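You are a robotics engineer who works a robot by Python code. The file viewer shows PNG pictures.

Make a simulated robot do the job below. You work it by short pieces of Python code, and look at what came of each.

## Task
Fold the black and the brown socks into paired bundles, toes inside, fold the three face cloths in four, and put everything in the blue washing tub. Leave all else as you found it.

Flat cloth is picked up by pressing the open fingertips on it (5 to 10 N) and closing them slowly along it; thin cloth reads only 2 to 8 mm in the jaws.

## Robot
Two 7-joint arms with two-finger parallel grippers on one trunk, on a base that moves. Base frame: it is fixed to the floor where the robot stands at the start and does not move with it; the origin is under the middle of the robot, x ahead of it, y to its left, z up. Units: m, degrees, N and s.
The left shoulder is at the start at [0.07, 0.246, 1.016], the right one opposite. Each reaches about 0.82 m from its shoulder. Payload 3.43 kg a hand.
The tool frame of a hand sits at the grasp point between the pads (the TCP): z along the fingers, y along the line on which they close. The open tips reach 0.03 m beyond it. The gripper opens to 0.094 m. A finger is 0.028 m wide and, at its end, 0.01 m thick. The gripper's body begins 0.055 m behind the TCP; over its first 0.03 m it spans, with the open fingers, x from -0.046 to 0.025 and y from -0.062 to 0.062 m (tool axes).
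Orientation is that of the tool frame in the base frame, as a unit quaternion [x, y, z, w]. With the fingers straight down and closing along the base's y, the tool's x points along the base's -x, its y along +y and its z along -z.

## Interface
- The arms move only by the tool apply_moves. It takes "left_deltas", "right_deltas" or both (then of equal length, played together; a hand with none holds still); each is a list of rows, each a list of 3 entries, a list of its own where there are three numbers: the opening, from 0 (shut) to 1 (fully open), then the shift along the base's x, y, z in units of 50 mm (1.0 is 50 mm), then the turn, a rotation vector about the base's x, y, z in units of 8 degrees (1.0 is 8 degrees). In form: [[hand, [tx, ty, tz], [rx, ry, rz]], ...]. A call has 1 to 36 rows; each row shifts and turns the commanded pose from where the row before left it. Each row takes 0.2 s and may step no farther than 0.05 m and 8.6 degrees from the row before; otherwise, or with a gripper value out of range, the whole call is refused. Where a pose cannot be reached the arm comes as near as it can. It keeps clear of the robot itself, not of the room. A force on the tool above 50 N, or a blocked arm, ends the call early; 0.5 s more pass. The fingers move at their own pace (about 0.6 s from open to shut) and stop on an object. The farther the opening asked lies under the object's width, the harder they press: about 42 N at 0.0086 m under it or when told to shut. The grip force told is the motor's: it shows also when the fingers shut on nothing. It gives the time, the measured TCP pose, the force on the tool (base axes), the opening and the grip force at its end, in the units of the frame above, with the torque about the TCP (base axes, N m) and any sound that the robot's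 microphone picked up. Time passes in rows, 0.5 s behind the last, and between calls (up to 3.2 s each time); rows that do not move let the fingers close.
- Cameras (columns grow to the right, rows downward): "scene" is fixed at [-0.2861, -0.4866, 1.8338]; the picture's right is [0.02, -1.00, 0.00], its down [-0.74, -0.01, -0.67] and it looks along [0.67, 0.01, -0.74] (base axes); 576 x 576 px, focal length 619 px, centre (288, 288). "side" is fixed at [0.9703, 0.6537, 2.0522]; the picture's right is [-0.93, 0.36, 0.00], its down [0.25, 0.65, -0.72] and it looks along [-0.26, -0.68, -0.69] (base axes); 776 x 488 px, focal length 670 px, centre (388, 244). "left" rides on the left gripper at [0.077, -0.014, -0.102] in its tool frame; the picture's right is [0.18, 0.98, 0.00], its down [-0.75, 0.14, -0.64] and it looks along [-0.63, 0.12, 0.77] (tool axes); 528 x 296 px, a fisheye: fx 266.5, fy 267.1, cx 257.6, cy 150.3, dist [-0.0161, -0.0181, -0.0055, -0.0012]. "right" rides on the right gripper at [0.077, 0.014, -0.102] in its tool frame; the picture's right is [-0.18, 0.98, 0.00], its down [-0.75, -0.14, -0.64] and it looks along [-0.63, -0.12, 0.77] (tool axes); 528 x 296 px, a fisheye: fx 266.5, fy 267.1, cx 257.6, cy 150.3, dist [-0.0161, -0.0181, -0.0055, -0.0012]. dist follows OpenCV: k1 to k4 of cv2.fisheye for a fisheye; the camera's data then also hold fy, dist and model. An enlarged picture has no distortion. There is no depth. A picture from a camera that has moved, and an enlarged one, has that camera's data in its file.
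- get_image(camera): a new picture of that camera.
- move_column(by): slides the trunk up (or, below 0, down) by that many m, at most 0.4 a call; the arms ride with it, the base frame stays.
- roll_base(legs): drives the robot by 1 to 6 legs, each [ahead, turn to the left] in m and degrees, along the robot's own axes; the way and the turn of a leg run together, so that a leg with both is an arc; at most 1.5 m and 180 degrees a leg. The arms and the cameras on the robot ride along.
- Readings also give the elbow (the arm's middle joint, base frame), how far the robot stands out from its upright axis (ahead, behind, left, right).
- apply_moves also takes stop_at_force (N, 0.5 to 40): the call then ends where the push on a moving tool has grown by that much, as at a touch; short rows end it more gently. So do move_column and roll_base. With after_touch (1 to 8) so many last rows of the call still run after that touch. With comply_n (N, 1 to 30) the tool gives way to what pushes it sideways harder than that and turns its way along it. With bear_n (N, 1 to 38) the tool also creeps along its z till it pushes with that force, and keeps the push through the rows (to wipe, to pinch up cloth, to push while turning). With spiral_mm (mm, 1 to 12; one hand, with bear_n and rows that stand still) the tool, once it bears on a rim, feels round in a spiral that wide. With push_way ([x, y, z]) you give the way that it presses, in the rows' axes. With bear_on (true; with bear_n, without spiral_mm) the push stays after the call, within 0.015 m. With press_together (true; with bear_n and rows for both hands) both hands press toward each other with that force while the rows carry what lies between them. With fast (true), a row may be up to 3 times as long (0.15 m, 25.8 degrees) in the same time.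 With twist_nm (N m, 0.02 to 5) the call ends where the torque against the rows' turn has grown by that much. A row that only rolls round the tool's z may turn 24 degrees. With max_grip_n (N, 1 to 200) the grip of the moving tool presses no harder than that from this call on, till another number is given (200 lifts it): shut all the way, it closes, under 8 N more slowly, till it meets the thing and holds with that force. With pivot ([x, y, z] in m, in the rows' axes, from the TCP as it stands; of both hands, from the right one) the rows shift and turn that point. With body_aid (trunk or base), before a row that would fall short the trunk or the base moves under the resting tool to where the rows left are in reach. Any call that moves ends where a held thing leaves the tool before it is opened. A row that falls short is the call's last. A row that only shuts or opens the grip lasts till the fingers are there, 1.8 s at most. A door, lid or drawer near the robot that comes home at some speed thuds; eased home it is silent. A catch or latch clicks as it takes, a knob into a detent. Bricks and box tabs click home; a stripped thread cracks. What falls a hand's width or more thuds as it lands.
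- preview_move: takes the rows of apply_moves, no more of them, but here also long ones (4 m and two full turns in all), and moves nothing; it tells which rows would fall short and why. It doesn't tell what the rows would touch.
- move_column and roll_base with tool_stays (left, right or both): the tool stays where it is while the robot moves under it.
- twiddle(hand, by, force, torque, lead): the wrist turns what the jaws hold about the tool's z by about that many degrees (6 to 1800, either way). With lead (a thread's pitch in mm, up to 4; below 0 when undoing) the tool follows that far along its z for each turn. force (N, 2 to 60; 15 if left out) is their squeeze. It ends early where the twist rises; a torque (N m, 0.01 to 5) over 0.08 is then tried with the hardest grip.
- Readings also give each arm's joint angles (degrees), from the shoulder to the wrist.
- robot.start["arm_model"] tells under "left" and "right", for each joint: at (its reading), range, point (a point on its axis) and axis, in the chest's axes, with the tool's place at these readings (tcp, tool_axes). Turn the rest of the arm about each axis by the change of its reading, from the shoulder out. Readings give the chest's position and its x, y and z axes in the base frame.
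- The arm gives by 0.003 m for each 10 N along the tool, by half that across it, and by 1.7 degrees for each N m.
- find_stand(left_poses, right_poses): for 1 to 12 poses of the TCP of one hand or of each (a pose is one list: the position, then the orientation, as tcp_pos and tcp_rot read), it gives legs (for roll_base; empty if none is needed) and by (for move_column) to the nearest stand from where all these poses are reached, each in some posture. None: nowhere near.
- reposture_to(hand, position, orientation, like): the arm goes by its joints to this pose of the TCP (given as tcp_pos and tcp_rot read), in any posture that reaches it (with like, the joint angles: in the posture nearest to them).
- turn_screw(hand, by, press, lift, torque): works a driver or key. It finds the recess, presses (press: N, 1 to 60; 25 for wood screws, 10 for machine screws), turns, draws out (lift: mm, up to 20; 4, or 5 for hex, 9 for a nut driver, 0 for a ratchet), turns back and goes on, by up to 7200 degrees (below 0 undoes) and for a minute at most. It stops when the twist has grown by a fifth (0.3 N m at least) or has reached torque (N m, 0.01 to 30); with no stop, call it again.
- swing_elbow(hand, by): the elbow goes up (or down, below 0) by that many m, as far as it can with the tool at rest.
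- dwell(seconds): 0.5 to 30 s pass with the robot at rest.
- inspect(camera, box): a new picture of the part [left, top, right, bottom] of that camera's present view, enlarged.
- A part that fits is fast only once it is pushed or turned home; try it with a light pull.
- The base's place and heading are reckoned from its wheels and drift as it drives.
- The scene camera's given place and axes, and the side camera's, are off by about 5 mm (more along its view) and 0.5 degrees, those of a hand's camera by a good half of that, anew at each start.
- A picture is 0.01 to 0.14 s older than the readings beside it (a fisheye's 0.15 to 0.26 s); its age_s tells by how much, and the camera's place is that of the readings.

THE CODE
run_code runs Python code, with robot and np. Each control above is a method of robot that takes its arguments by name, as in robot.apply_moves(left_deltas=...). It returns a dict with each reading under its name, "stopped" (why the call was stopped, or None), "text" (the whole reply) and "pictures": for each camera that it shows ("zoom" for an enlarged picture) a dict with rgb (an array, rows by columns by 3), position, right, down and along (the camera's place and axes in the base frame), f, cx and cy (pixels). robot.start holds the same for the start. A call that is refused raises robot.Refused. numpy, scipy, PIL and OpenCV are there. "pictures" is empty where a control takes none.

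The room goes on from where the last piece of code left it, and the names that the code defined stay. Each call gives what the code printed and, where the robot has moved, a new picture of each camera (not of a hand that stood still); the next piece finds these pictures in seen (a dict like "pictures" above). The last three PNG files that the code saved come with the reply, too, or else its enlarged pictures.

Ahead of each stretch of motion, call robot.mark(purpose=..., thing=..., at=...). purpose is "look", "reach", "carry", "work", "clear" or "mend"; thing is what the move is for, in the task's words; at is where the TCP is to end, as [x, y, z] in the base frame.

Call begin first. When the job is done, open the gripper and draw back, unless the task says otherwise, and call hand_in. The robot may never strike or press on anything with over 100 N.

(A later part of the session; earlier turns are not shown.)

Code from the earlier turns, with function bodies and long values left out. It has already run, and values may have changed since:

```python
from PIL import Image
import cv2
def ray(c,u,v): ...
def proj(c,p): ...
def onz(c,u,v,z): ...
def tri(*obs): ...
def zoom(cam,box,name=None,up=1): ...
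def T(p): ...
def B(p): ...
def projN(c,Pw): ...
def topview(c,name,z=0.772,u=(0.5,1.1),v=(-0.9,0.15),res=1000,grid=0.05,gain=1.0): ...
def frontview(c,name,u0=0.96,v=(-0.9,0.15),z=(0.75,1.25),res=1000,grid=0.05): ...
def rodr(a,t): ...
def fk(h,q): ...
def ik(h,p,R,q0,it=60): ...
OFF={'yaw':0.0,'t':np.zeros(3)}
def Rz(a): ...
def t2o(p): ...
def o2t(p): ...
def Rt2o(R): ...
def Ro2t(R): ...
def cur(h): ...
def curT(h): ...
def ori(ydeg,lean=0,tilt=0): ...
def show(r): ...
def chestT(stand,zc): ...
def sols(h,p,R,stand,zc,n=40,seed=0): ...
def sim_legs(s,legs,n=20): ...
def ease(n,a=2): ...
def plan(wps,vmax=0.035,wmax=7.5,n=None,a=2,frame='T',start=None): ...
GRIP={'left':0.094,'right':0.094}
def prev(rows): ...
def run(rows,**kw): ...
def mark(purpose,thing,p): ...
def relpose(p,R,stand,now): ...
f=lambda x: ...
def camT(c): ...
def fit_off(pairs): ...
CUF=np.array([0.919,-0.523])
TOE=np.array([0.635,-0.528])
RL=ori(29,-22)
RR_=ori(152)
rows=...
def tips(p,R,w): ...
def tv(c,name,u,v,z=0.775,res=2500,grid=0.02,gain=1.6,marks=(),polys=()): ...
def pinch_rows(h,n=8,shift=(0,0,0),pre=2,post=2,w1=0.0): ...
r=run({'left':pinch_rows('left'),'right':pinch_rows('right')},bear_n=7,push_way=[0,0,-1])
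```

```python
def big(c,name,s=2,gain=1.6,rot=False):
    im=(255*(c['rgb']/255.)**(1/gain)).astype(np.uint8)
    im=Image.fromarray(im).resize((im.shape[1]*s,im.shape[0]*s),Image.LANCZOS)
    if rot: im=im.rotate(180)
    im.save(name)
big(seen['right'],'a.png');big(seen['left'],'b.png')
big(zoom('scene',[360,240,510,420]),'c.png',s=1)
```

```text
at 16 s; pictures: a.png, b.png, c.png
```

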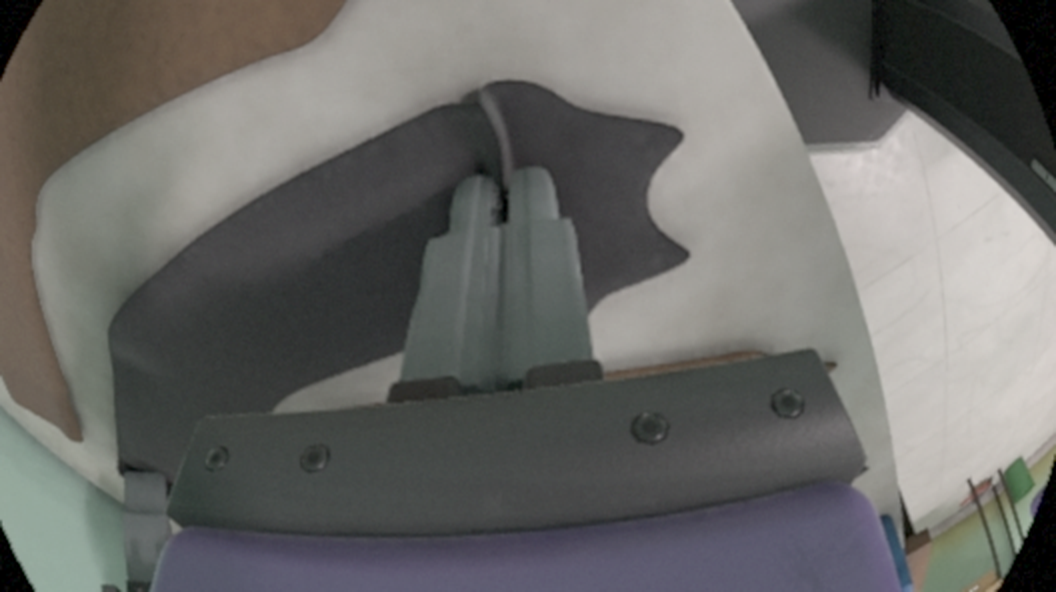

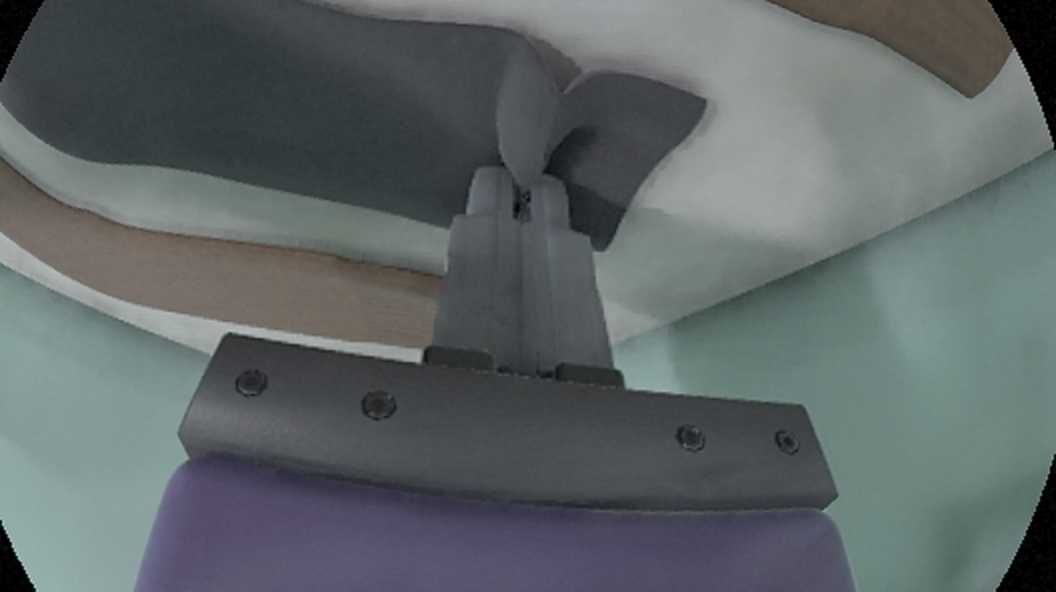

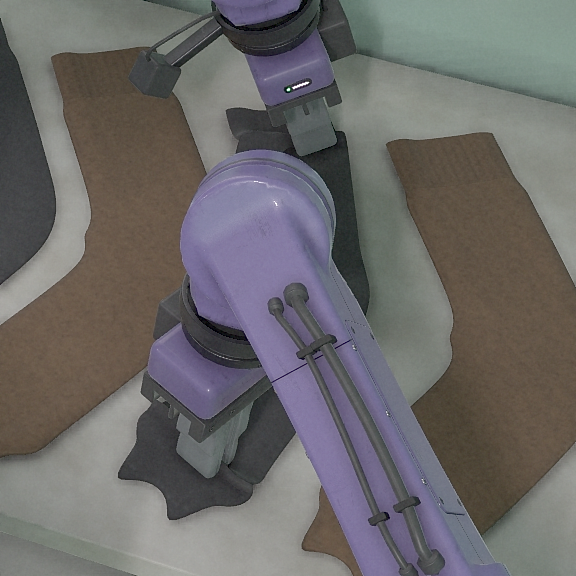

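```python
wl=[((0.897,-0.523,0.865),None,0),((0.878,-0.50,0.935),None,0),((0.876,-0.43,0.945),None,0),((0.876,-0.375,0.94),None,0)]
wr=[((0.622,-0.528,0.865),None,0),((0.610,-0.505,0.935),None,0),((0.610,-0.435,0.945),None,0),((0.610,-0.38,0.94),None,0)]
rows=plan({'left':wl,'right':wr},vmax=0.022)
mark('carry','black sock',(0.65,-0.285,0.82))
r=run(rows)
big(zoom('scene',[240,200,460,420]),'c.png',s=1)
big(zoom('side',[255,130,455,310]),'b.png',s=1)
```

```text
> left joints allow a turn about the tool's z of: [210.0, -210.0]
  > right joints allow a turn about the tool's z of: [200.0, -250.0]
left p [ 0.8761 -0.376   0.9364] z [ 0.18 -0.33 -0.93] y [0.87 0.49 0.  ] w 0.0032 F [-0.5  0.   0.8] g 36.9 elb [ 0.656 -0.05   1.206] q [142.1, 29.0, 32.1, 91.8, -27.8, -56.2, 12.0]
right p [ 0.6101 -0.3805  0.937 ] z [-0.  0. -1.] y [-0.88  0.47  0.  ] w 0.0032 F [ 0.3  0.4 -0.5] g 37.8 elb [ 0.454 -0.665  1.041] q [93.4, 9.4, 104.9, 102.3, -35.2, -131.4, 52.1]
at 20 s; pictures: scene, right, left, side, c.png, b.png
```

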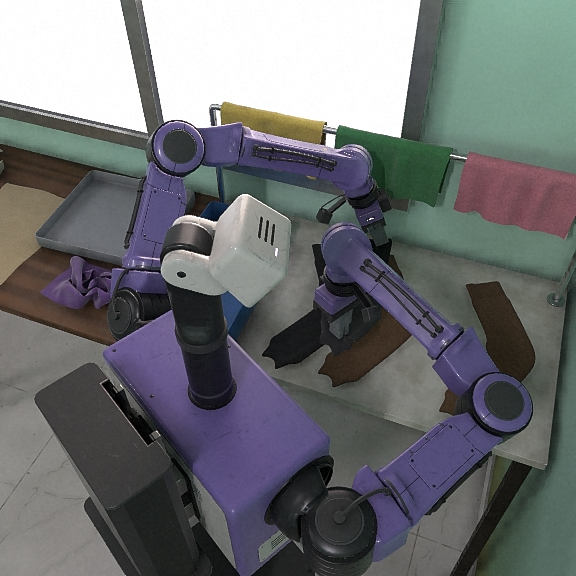

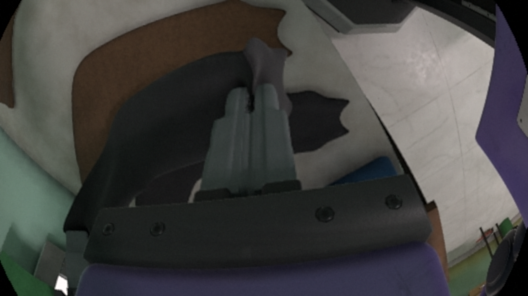

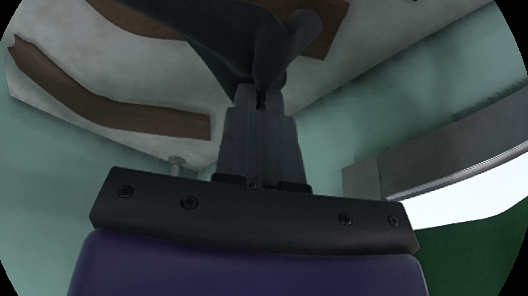

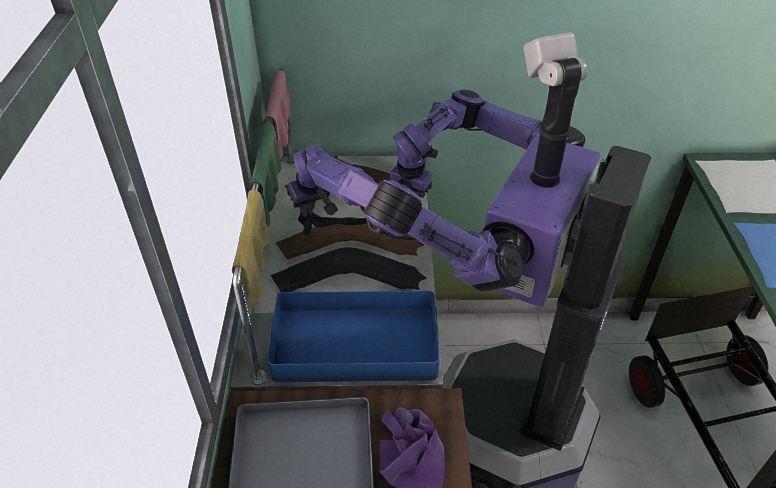

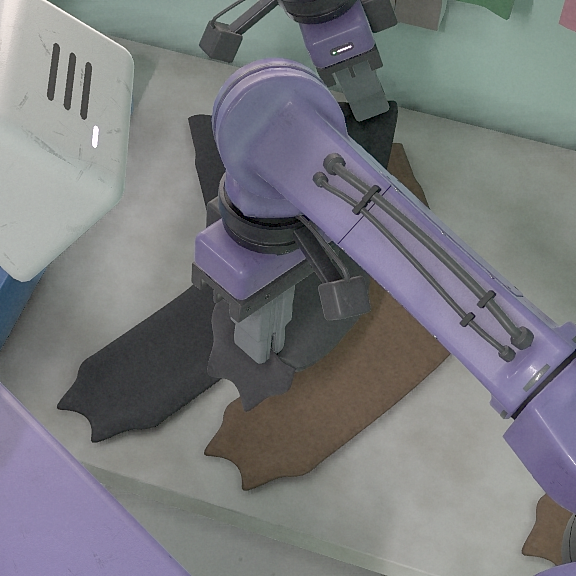

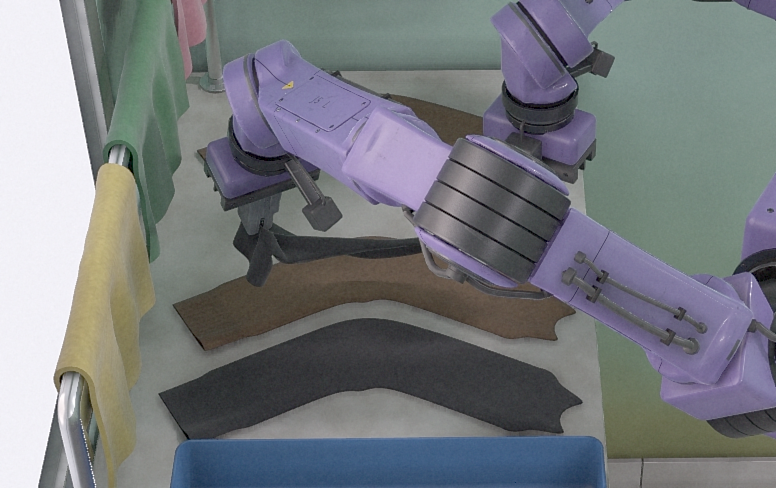

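```python
wl=[((0.895,-0.325,0.885),None,0),((0.910,-0.293,0.84),None,0),((0.908,-0.278,0.825),None,0)]
wr=[((0.634,-0.33,0.885),None,0),((0.644,-0.298,0.838),None,0),((0.6465,-0.283,0.822),None,0)]
rows=plan({'left':wl,'right':wr},vmax=0.016)
mark('carry','black sock',(0.6465,-0.283,0.822))
r=run(rows)
big(zoom('scene',[240,200,440,400]),'c.png',s=1)
big(zoom('side',[255,190,455,320]),'b.png',s=1)
```

```text
> left joints allow a turn about the tool's z of: [190.0, -240.0]
  > right joints allow a turn about the tool's z of: [160.0, -240.0]
left p [ 0.9085 -0.277   0.8252] z [ 0.18 -0.33 -0.93] y [0.87 0.49 0.  ] w 0.0032 F [-0.2 -0.5  0.8] g 36.2 elb [0.676 0.007 1.159] q [136.8, 42.3, 22.4, 97.4, -40.4, -43.5, 0.4]
right p [ 0.6466 -0.2829  0.8216] z [-0.  0. -1.] y [-0.88  0.47  0.  ] w 0.0032 F [-0.5 -0.4  0.3] g 36.4 elb [ 0.486 -0.574  0.959] q [77.4, -9.6, 99.2, 86.4, -59.6, -124.6, 47.4]
at 23 s; pictures: scene, right, left, side, c.png, b.png
```

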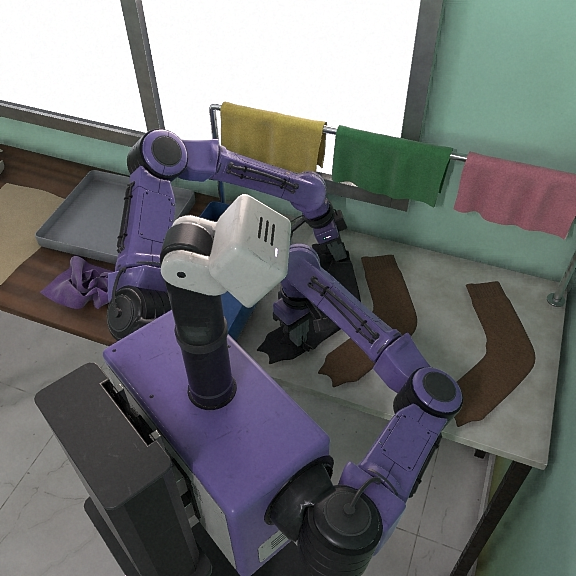

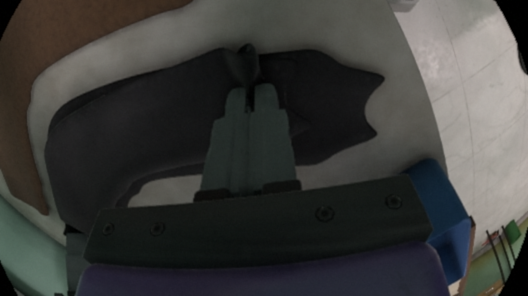

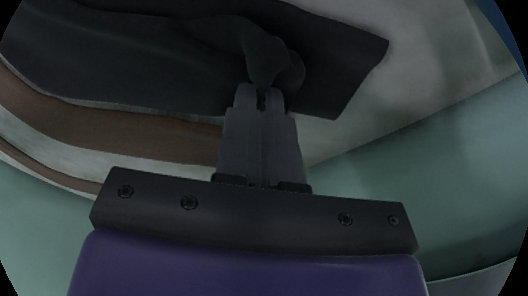

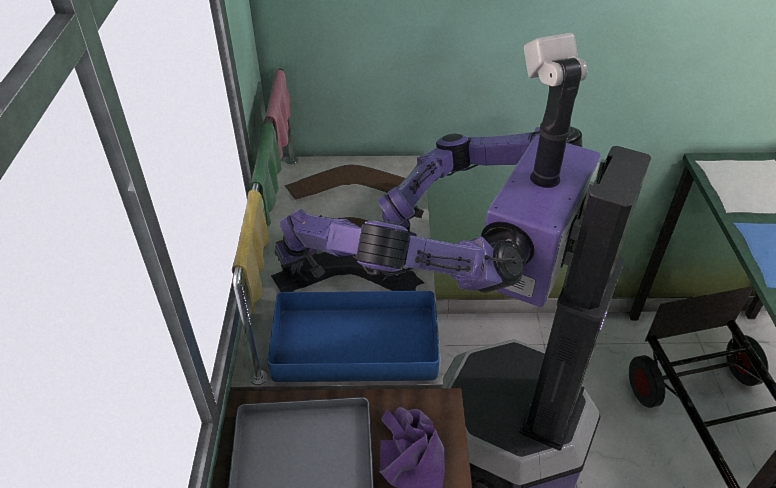

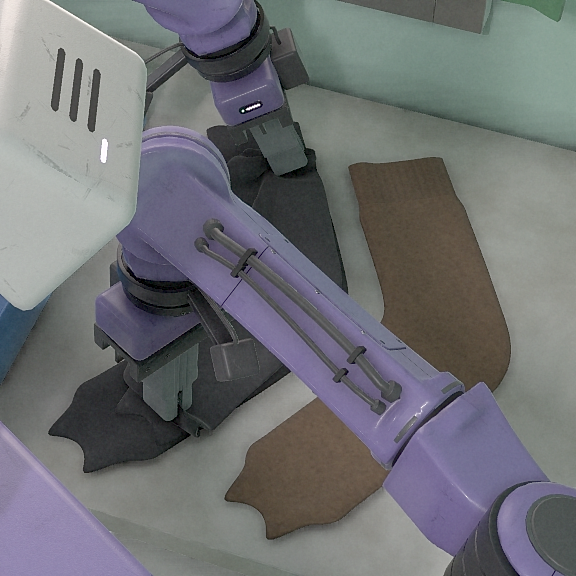

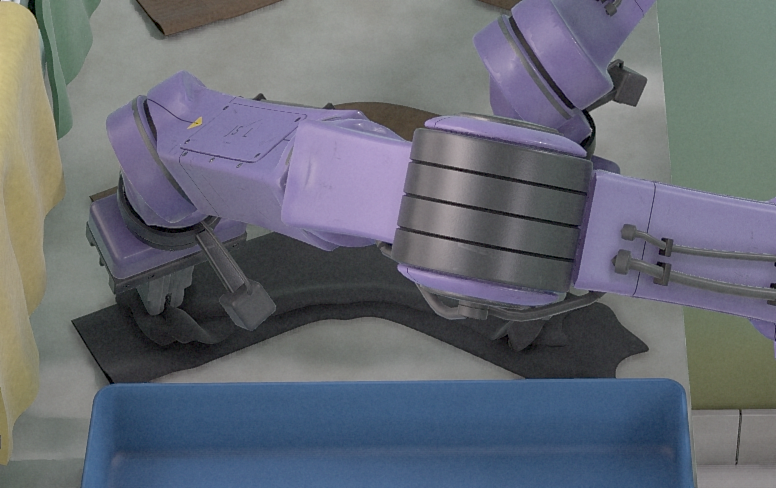

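```python
def dark(c,name,s=2,hi=90,lo=10):
    im=c['rgb'].astype(np.float32); im=cv2.GaussianBlur(im,(0,0),0.6)
    im=np.clip((im-lo)/(hi-lo),0,1)*255
    Image.fromarray(im.astype(np.uint8)).resize((int(im.shape[1]*s),int(im.shape[0]*s)),Image.LANCZOS).save(name)
dark(seen['right'],'a.png',hi=60);dark(seen['left'],'b.png',hi=70)
dark(zoom('side',[262,235,432,305]),'c.png',s=1.4,hi=70)
```

```text
at 23 s; pictures: a.png, b.png, c.png
```

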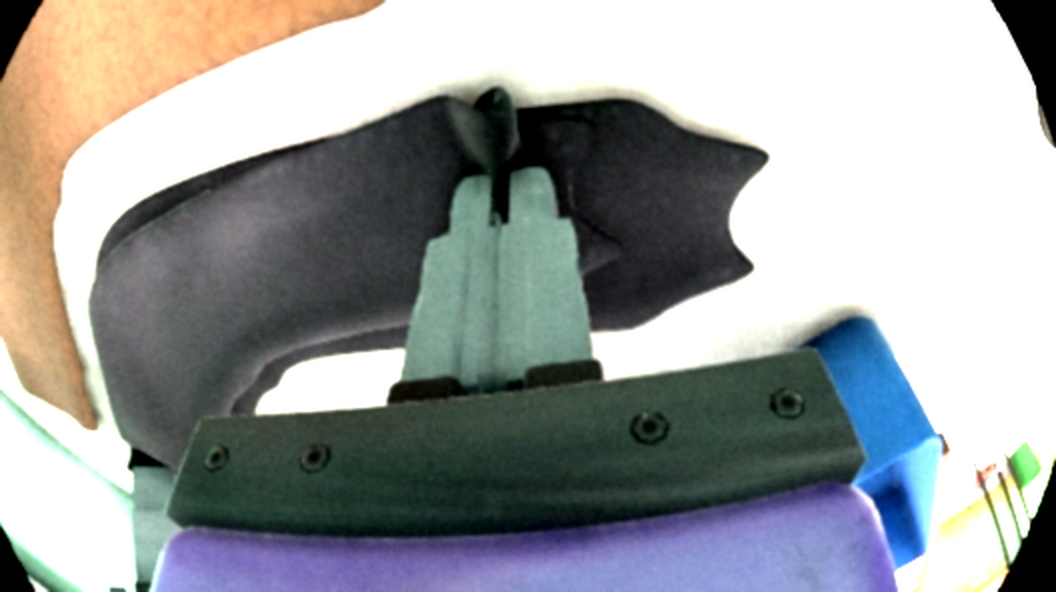

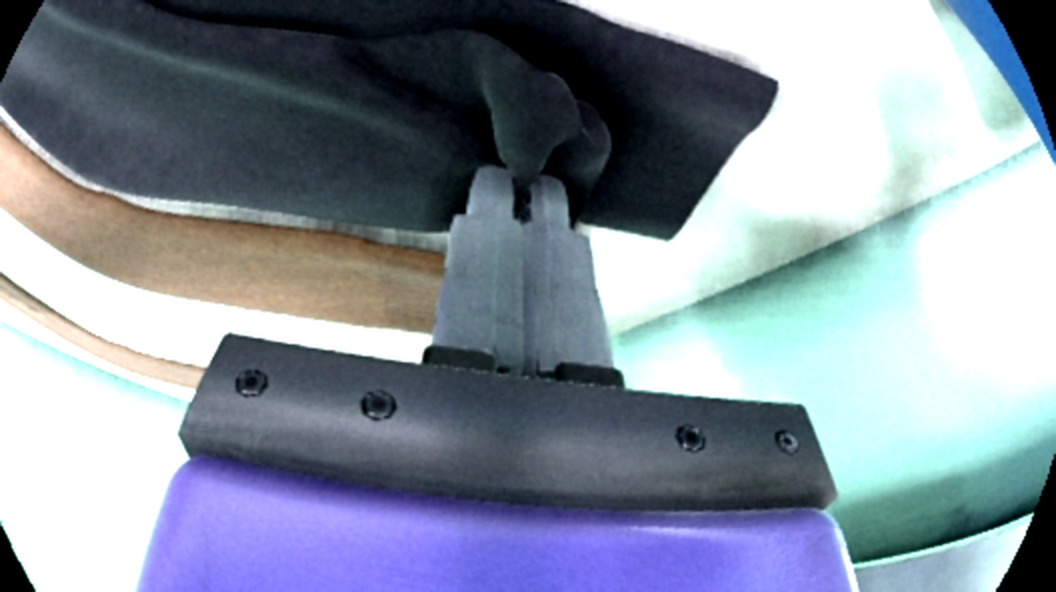

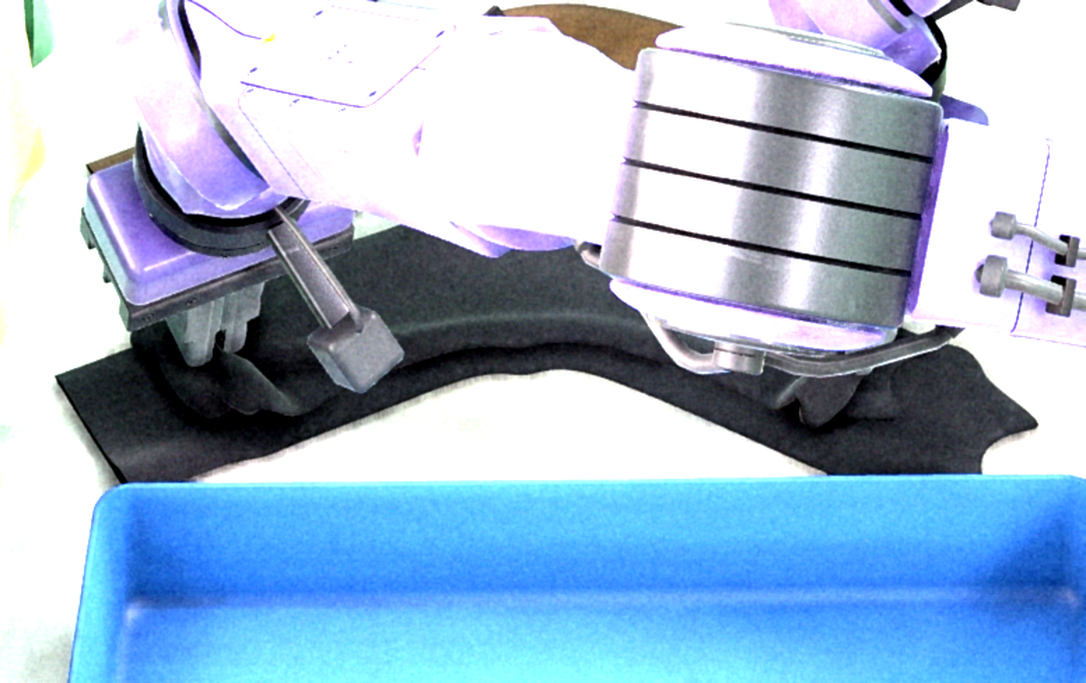

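```python
d_leg=np.array([np.cos(np.radians(29)),np.sin(np.radians(29)),0]); d_foot=np.array([np.cos(np.radians(152)),np.sin(np.radians(152)),0])
pl=curT('left')[0];pr=curT('right')[0]
wl=[(pl+0.023*d_leg+[0,0,-0.001],None,0.05)]
wr=[(pr+0.026*d_foot+[0,0,-0.001],None,0.056)]
rows=plan({'left':wl,'right':wr},n=6,a=0)
st={'left':(t2o(wl[0][0]),cur('left')[1],0),'right':(t2o(wr[0][0]),cur('right')[1],0)}
G0=dict(GRIP); GRIP.update(left=0.05,right=0.056)
rows2=plan({'left':[(wl[0][0]+[-0.004,0.0,0.02],None,0.05),(wl[0][0]+[-0.03,0.0,0.055],None,0.06)],'right':[(wr[0][0]+[0,0,0.02],None,0.056),(wr[0][0]+[0,0,0.04],None,0.07)]},vmax=0.02,start=st)
GRIP.update(G0)
rows={h:rows[h]+[[rows[h][-1][0],[0,0,0],[0,0,0]]]+rows2[h] for h in rows}
mark('clear','black sock',wr[0][0]+[0,0,0.04])
r=run(rows)
dark(seen['right'] if False else r['pictures']['right'],'a.png',hi=70);dark(r['pictures']['left'],'b.png',hi=70)
dark(zoom('side',[262,235,432,305]),'c.png',s=1.4,hi=70)
```

```text
> left joints allow a turn about the tool's z of: [190.0, -230.0]
  > right joints allow a turn about the tool's z of: [150.0, -250.0]
left p [ 0.8985 -0.2655  0.8791] z [ 0.19 -0.33 -0.93] y [0.87 0.49 0.  ] w 0.0609 F [-0.8  0.   0.6] g 0.0 elb [0.653 0.028 1.179] q [146.3, 44.4, 20.7, 100.6, -36.8, -50.6, 2.0]
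right p [ 0.6237 -0.2708  0.8606] z [-0.  0. -1.] y [-0.88  0.47  0.  ] w 0.0703 F [-0.7  0.4 -0.6] g 0.1 elb [ 0.491 -0.573  0.988] q [83.1, -10.2, 100.3, 90.2, -52.0, -126.6, 53.9]
Traceback (most recent call last):
  File "code22", line 14, in <module>
    dark(seen['right'] if False else r['pictures']['right'],'a.png',hi=70);dark(r['pictures']['left'],'b.png',hi=70)
                                     ~~~~~~~~~~~~~^^^^^^^^^
KeyError: 'right'
at 26 s; pictures: scene, right, left, side
```

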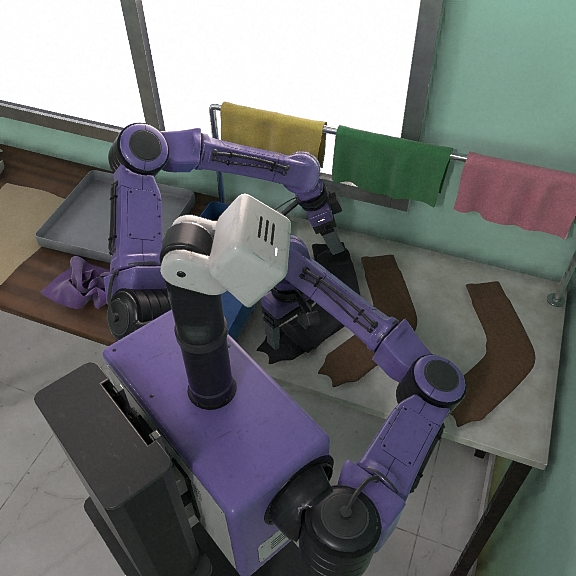

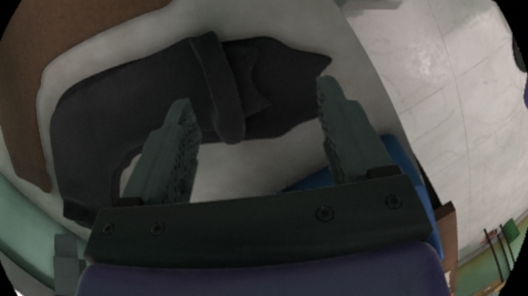

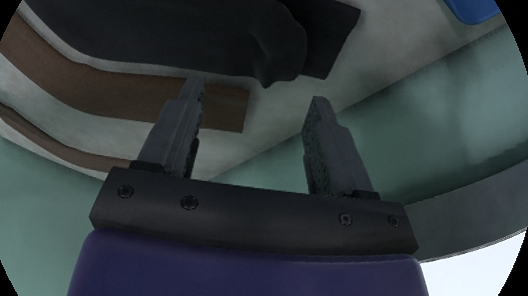

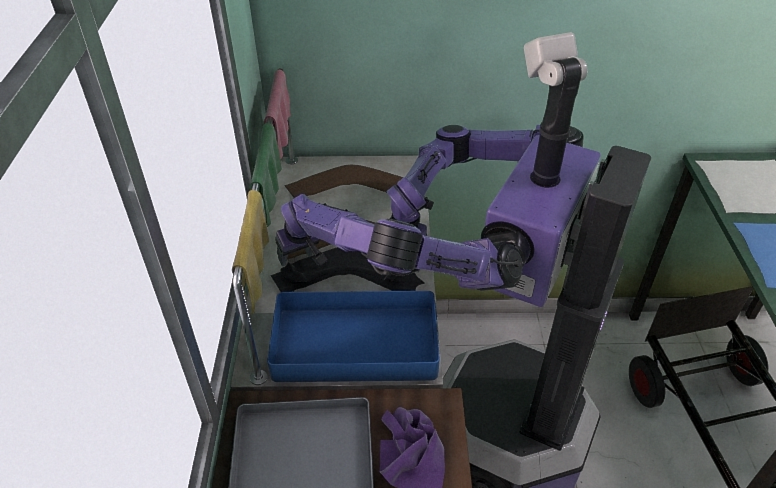

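```python
dark(seen['right'],'a.png',hi=60);dark(seen['left'],'b.png',hi=70)
dark(zoom('side',[262,235,432,305]),'c.png',s=1.4,hi=70)
```

```text
at 26 s; pictures: a.png, b.png, c.png
```

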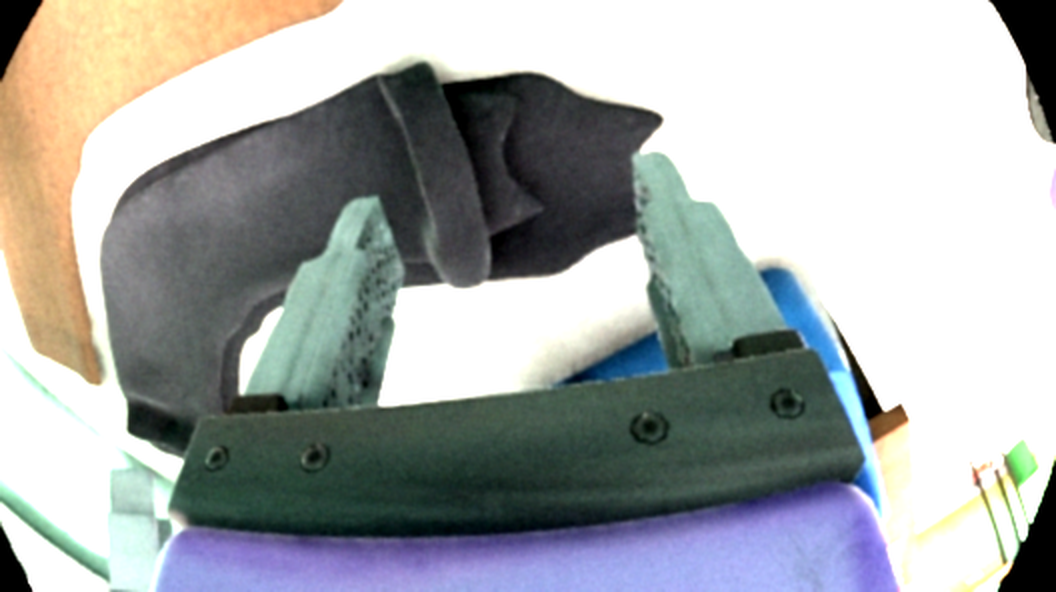

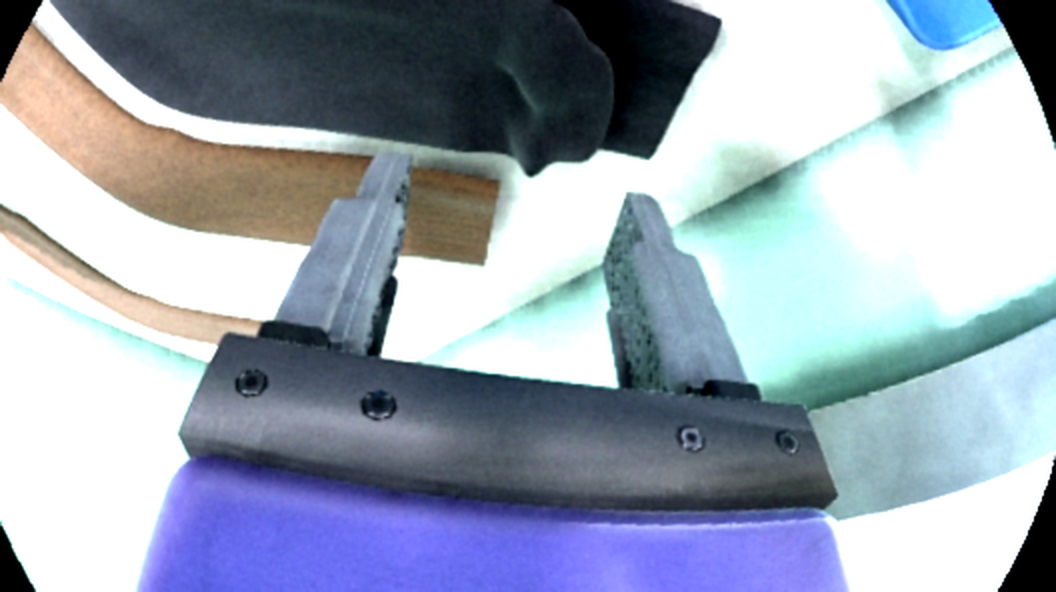

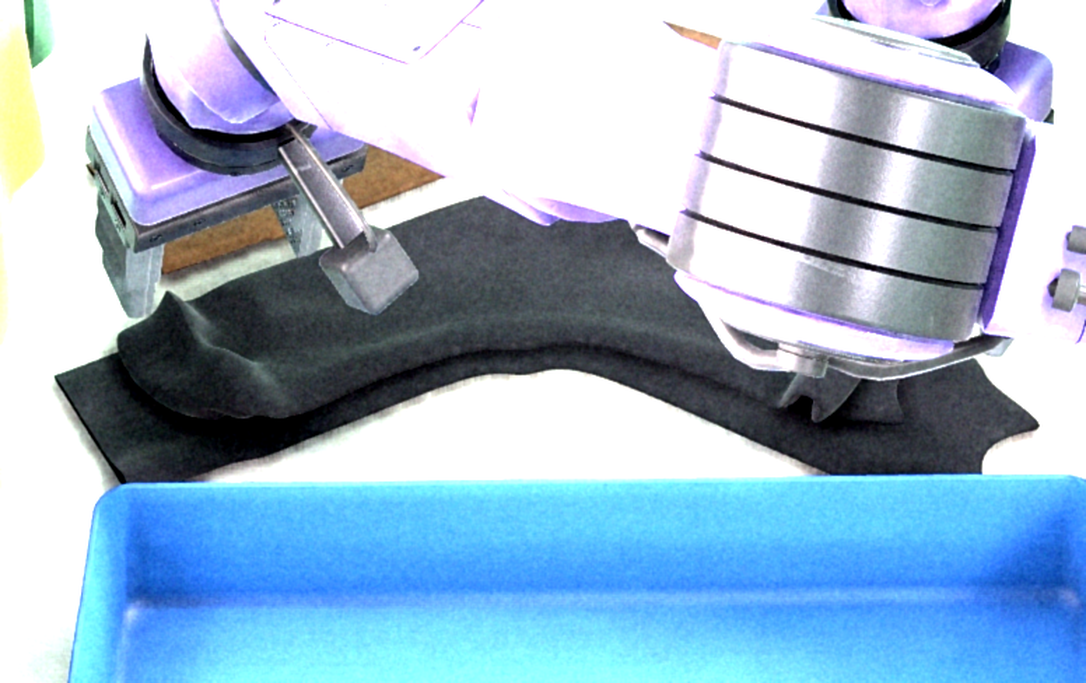

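```python
def stretch(c,hi=80,lo=5):
    d=dict(c); d['rgb']=(np.clip((c['rgb'].astype(np.float32)-lo)/(hi-lo),0,1)*255).astype(np.uint8); return d
tv(stretch(seen['right'],75),'a.png',(0.55,1.0),(-0.45,-0.17),z=0.784,res=1800,gain=1)
tv(stretch(seen['left'],85),'b.png',(0.55,1.0),(-0.45,-0.17),z=0.784,res=1800,gain=1)
tv(stretch(zoom('side',[262,225,432,305]),85),'c.png',(0.55,1.0),(-0.45,-0.17),z=0.774,res=1800,gain=1)
Image.fromarray(np.hstack([np.array(Image.open(n)) for n in ('a.png','b.png','c.png')])).save('d.png')
import os
for n in ('a.png','b.png','c.png'): os.remove(n)
```

```text
at 26 s; pictures: d.png
```

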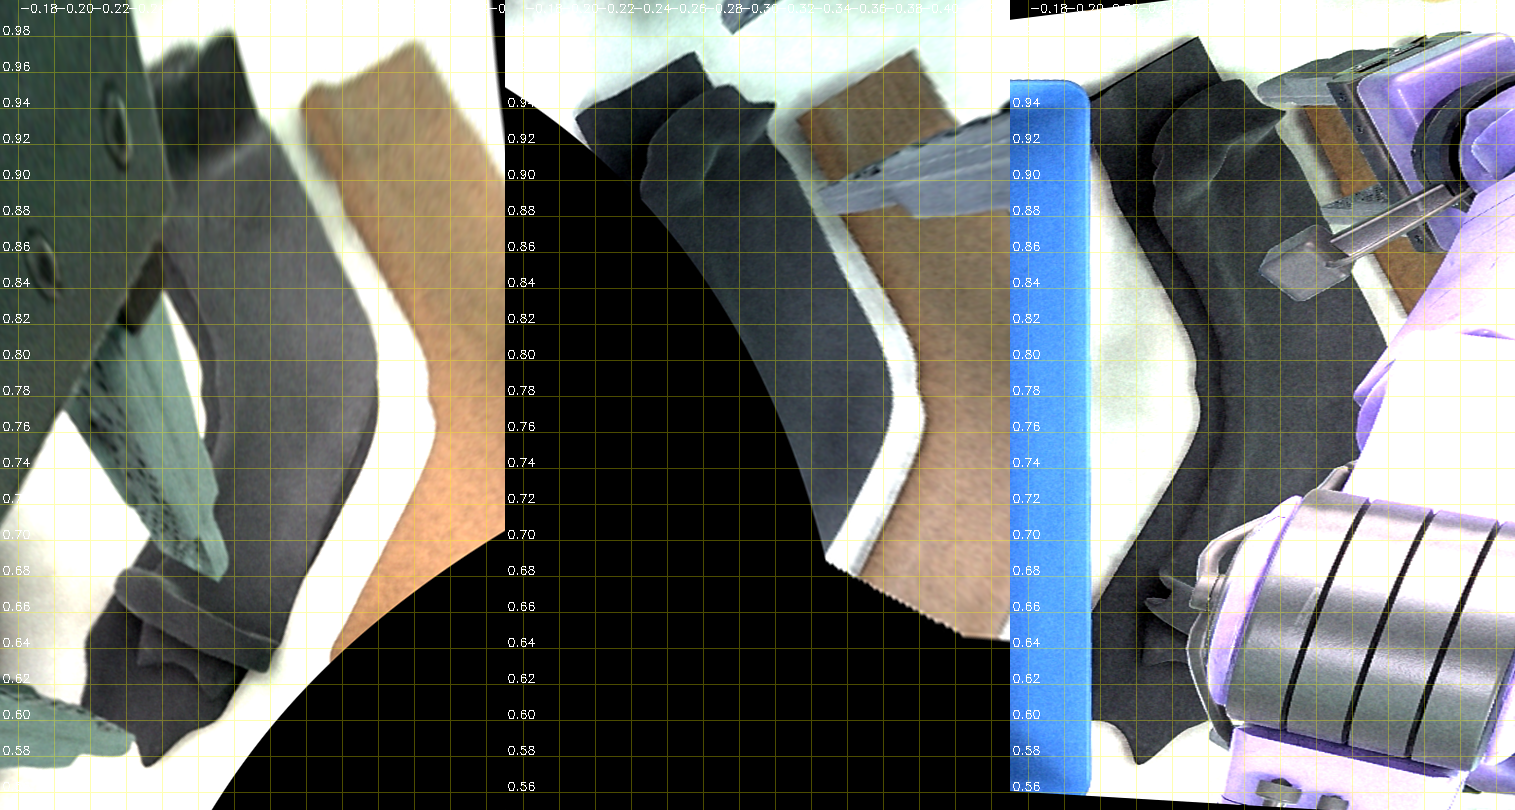

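```python
C1=np.array([0.737,-0.326])
R1=ori(-7)
wl=[((0.80,-0.305,0.875),ori(5,-8),0.07),((*C1,0.838),R1,0.074)]
wr=[((0.615,-0.43,0.885),RR_,0.06),((0.615,-0.54,0.90),RR_,0.05)]
rows=plan({'left':wl,'right':wr},vmax=0.035)
mark('reach','black socks',(*C1,0.82))
r=run(rows)
```

```text
> left joints allow a turn about the tool's z of: [200.0, -200.0]
  > right joints allow a turn about the tool's z of: [230.0, -230.0]
left p [ 0.7373 -0.3263  0.8383] z [-0.    0.01 -1.  ] y [ 0.99 -0.13 -0.  ] w 0.0738 F [-0.5 -0.2  0.7] g 0.1 elb [ 0.654 -0.057  1.209] q [142.1, 27.5, 31.9, 114.2, -34.2, -63.8, -2.4]
right p [ 0.6148 -0.5401  0.9   ] z [-0.  0. -1.] y [-0.88  0.47  0.  ] w 0.0504 F [-0.5  0.1 -0.5] g 0.0 elb [ 0.374 -0.75   0.992] q [82.3, 32.5, 110.2, 108.1, -39.4, -137.0, 36.3]
at 29 s; pictures: scene, right, left, side
```

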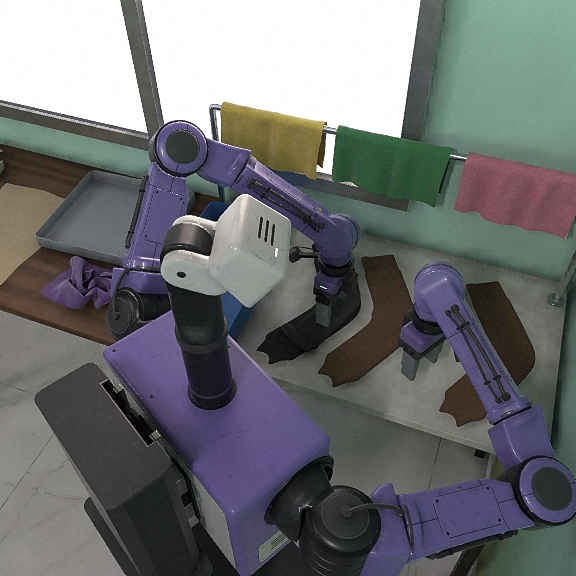

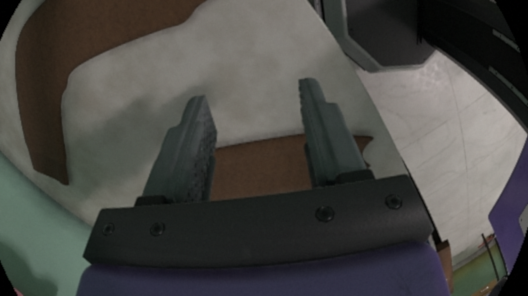

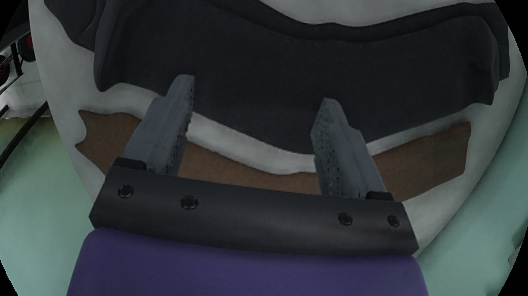

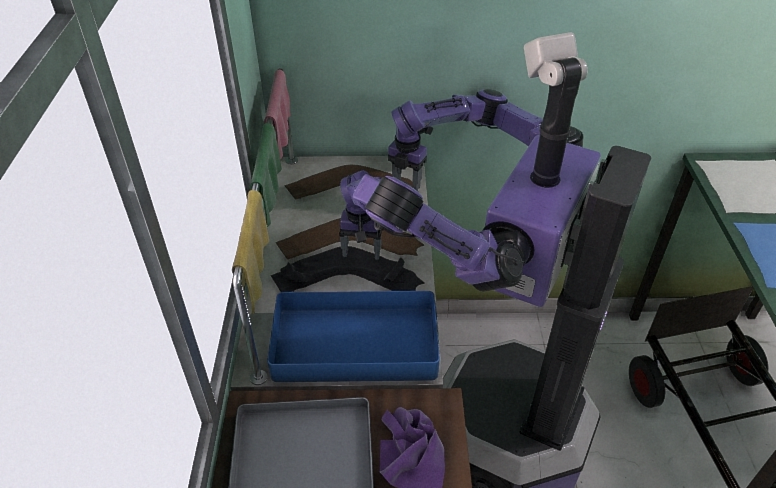

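```python
tv(stretch(seen['left'],85),'a.png',(0.58,0.92),(-0.45,-0.2),z=0.787,res=2000,gain=1,polys=tips(*curT('left')))
dark(seen['right'],'b.png',hi=110)
```

```text
at 29 s; pictures: a.png, b.png
```

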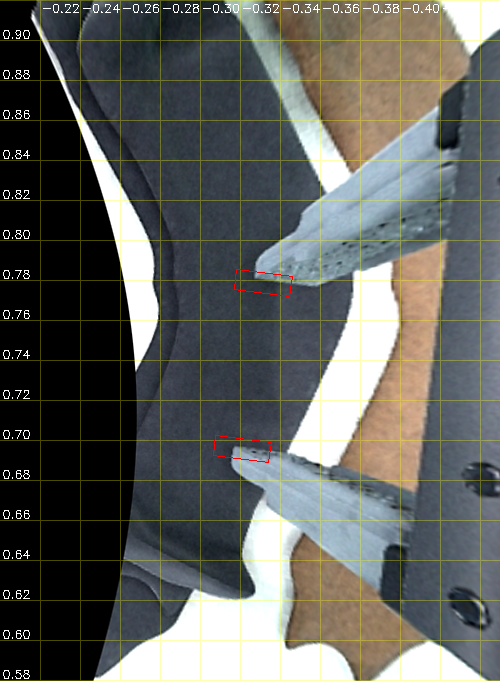

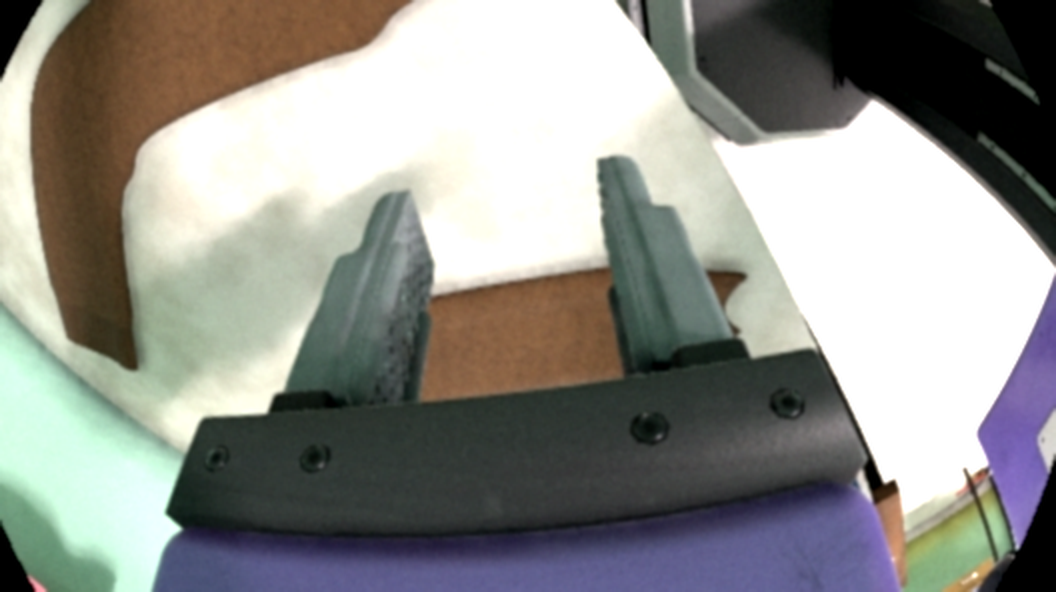

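```python
mark('work','black socks',(*C1,0.816))
r=run({'left':pinch_rows('left',n=10,pre=3)},bear_n=8)
dark(robot.get_image(camera='left')['pictures']['left'],'a.png',hi=85)
dark(zoom('side',[262,225,432,305]),'c.png',s=1.4,hi=70)
```

```text
> left joints allow a turn about the tool's z of: [200.0, -200.0]
left p [ 0.7372 -0.3263  0.8179] z [-0.    0.01 -1.  ] y [ 0.99 -0.13 -0.  ] w 0.0 F [-0.4 -0.3  0.3] g 32.2 elb [ 0.66  -0.065  1.203] q [139.8, 26.5, 31.0, 114.2, -36.7, -60.5, -2.5]
right p [ 0.6149 -0.5399  0.9   ] z [-0. -0. -1.] y [-0.88  0.47  0.  ] w 0.0504 F [-0.8  0.4 -0.3] g 0.0 elb [ 0.374 -0.75   0.992] q [82.4, 32.5, 110.1, 108.1, -39.4, -137.0, 36.3]
at 33 s; pictures: scene, left, side, a.png, c.png
```

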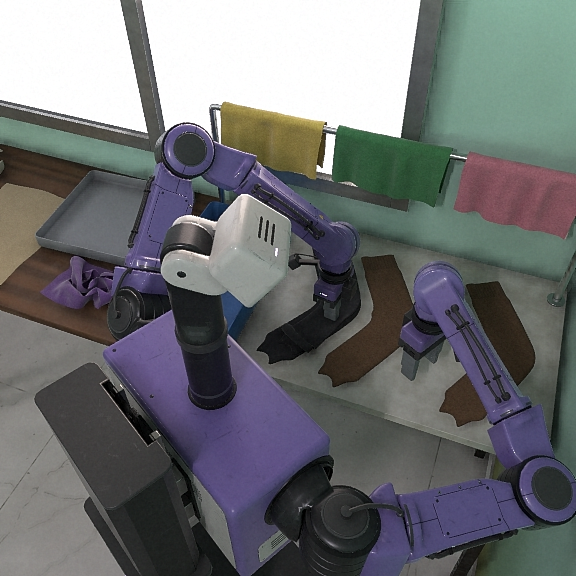

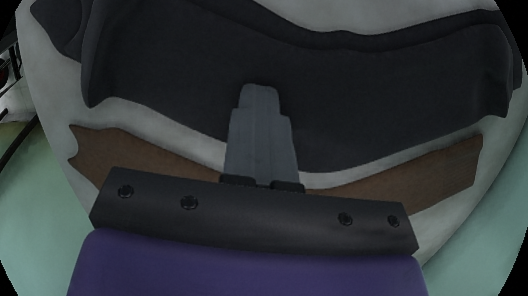

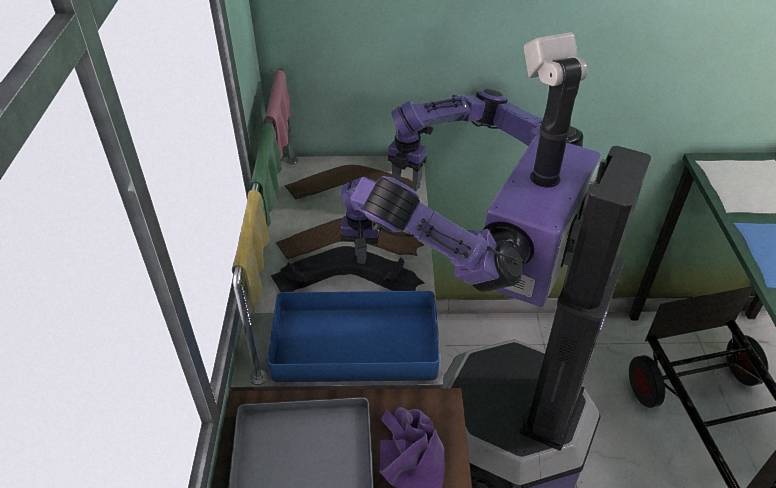

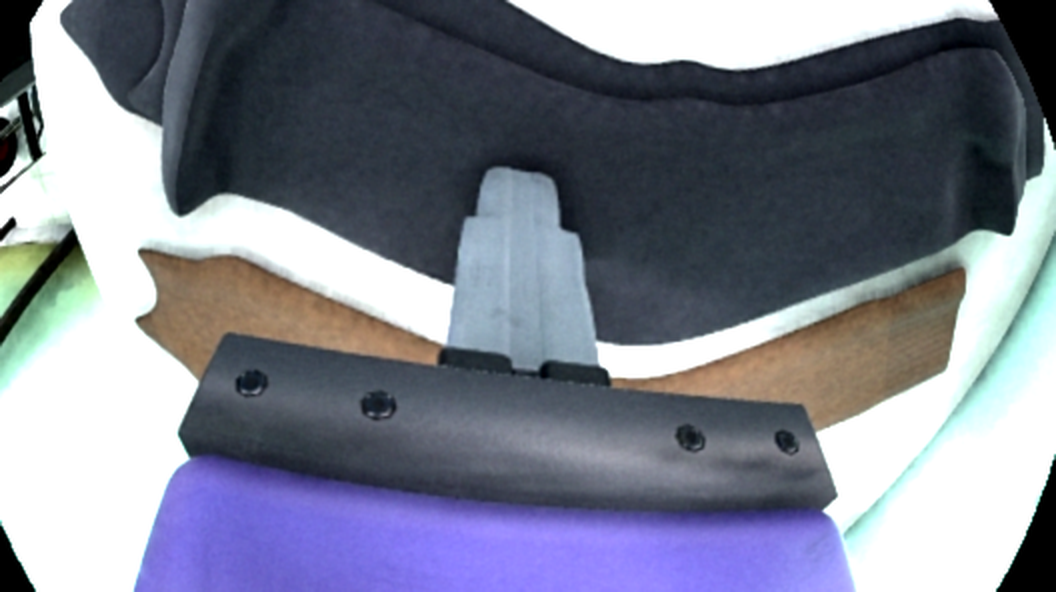

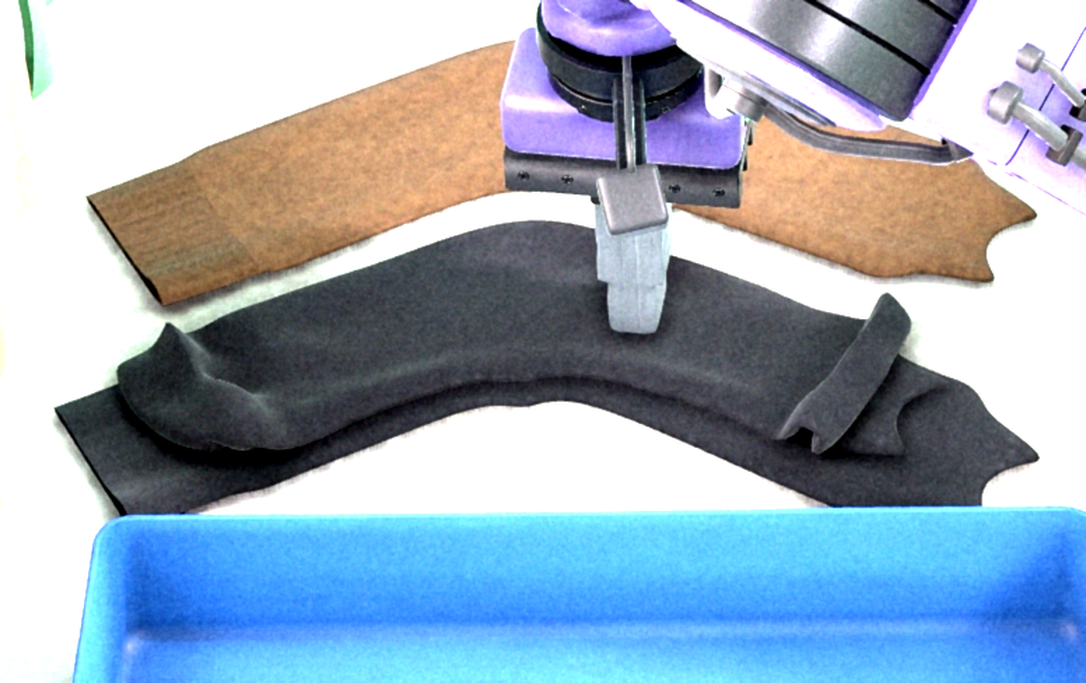

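```python
print(r['text'].split('left_joint')[0])
Z0=[0,0,0]
def still(h,n): return [[GRIP[h]/0.094,Z0,Z0] for _ in range(n)]
def press(hs,F=8,n=6,**kw):
    for k in range(3):
        r=run({h:still(h,n) for h in hs},bear_n=F,push_way=[0,0,-1],**kw)
        if all(r[h+'_force'][2]>0.7*F for h in hs): return r
        n=4
    raise RuntimeError('no contact')
mark('mend','black socks',(*C1,0.815))
rows={'left':[[0.4,[0,0,0.04],Z0],[0.074/0.094,Z0,Z0],[0.074/0.094,Z0,Z0]]}
run(rows)
mark('work','black socks',(*C1,0.815))
r=press(['left'])
r=run({'left':pinch_rows('left',n=10,pre=0)},bear_n=8,push_way=[0,0,-1])
dark(robot.get_image(camera='left')['pictures']['left'],'a.png',hi=85)
dark(zoom('side',[262,225,432,305]),'c.png',s=1.4,hi=70)
```

```text
clock: 32.5
left_tcp_pos: [0.573, -0.566, 0.8179]
left_tcp_rot: [0.863, 0.506, 0.001, -0.003]
left_force: [-0.5, -0.1, 0.3]
left_mean force: [-0.49, -0.21, 0.45]
left_moment: [0.02, -0.02, 0.04]
left_width: 0.0
left_grip_force: 32.2

  > left joints allow a turn about the tool's z of: [200.0, -200.0]
left p [ 0.7373 -0.3263  0.8193] z [-0.    0.01 -1.  ] y [ 0.99 -0.13 -0.  ] w 0.0738 F [-0.3 -0.2  0.5] g 0.0 elb [ 0.659 -0.064  1.203] q [139.9, 26.5, 31.1, 114.1, -36.5, -60.7, -2.6]
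right p [ 0.6149 -0.5399  0.9   ] z [-0. -0. -1.] y [-0.88  0.47  0.  ] w 0.0504 F [-0.6  0.2 -0.3] g 0.1 elb [ 0.374 -0.75   0.992] q [82.4, 32.5, 110.1, 108.1, -39.4, -137.0, 36.3]
  > left joints allow a turn about the tool's z of: [200.0, -200.0]
left p [ 0.7372 -0.3264  0.8145] z [ 0.  0. -1.] y [ 0.99 -0.12  0.  ] w 0.0738 F [-1.   0.7  7.7] g 0.0 elb [ 0.661 -0.067  1.202] q [139.3, 26.1, 30.8, 114.0, -37.2, -59.8, -2.5]
right p [ 0.6143 -0.5396  0.9002] z [-0.  0. -1.] y [-0.88  0.47  0.  ] w 0.0504 F [-0.6  0.1 -0.3] g 0.0 elb [ 0.374 -0.75   0.992] q [82.3, 32.5, 110.1, 108.1, -39.5, -137.0, 36.3]
  > left joints allow a turn about the tool's z of: [200.0, -200.0]
left p [ 0.7374 -0.3267  0.8145] z [-0.  0. -1.] y [ 0.99 -0.12 -0.  ] w 0.0091 F [-0.6  0.6  7.9] g 7.5 elb [ 0.661 -0.068  1.203] q [139.5, 26.0, 30.7, 114.1, -37.2, -59.5, -2.5]
right p [ 0.6143 -0.5397  0.9003] z [-0.  0. -1.] y [-0.88  0.47  0.  ] w 0.0504 F [-0.9  0.4 -0.2] g 0.0 elb [ 0.374 -0.75   0.992] q [82.4, 32.5, 110.1, 108.1, -39.4, -137.0, 36.3]
at 44 s; pictures: scene, left, side, a.png, c.png
```

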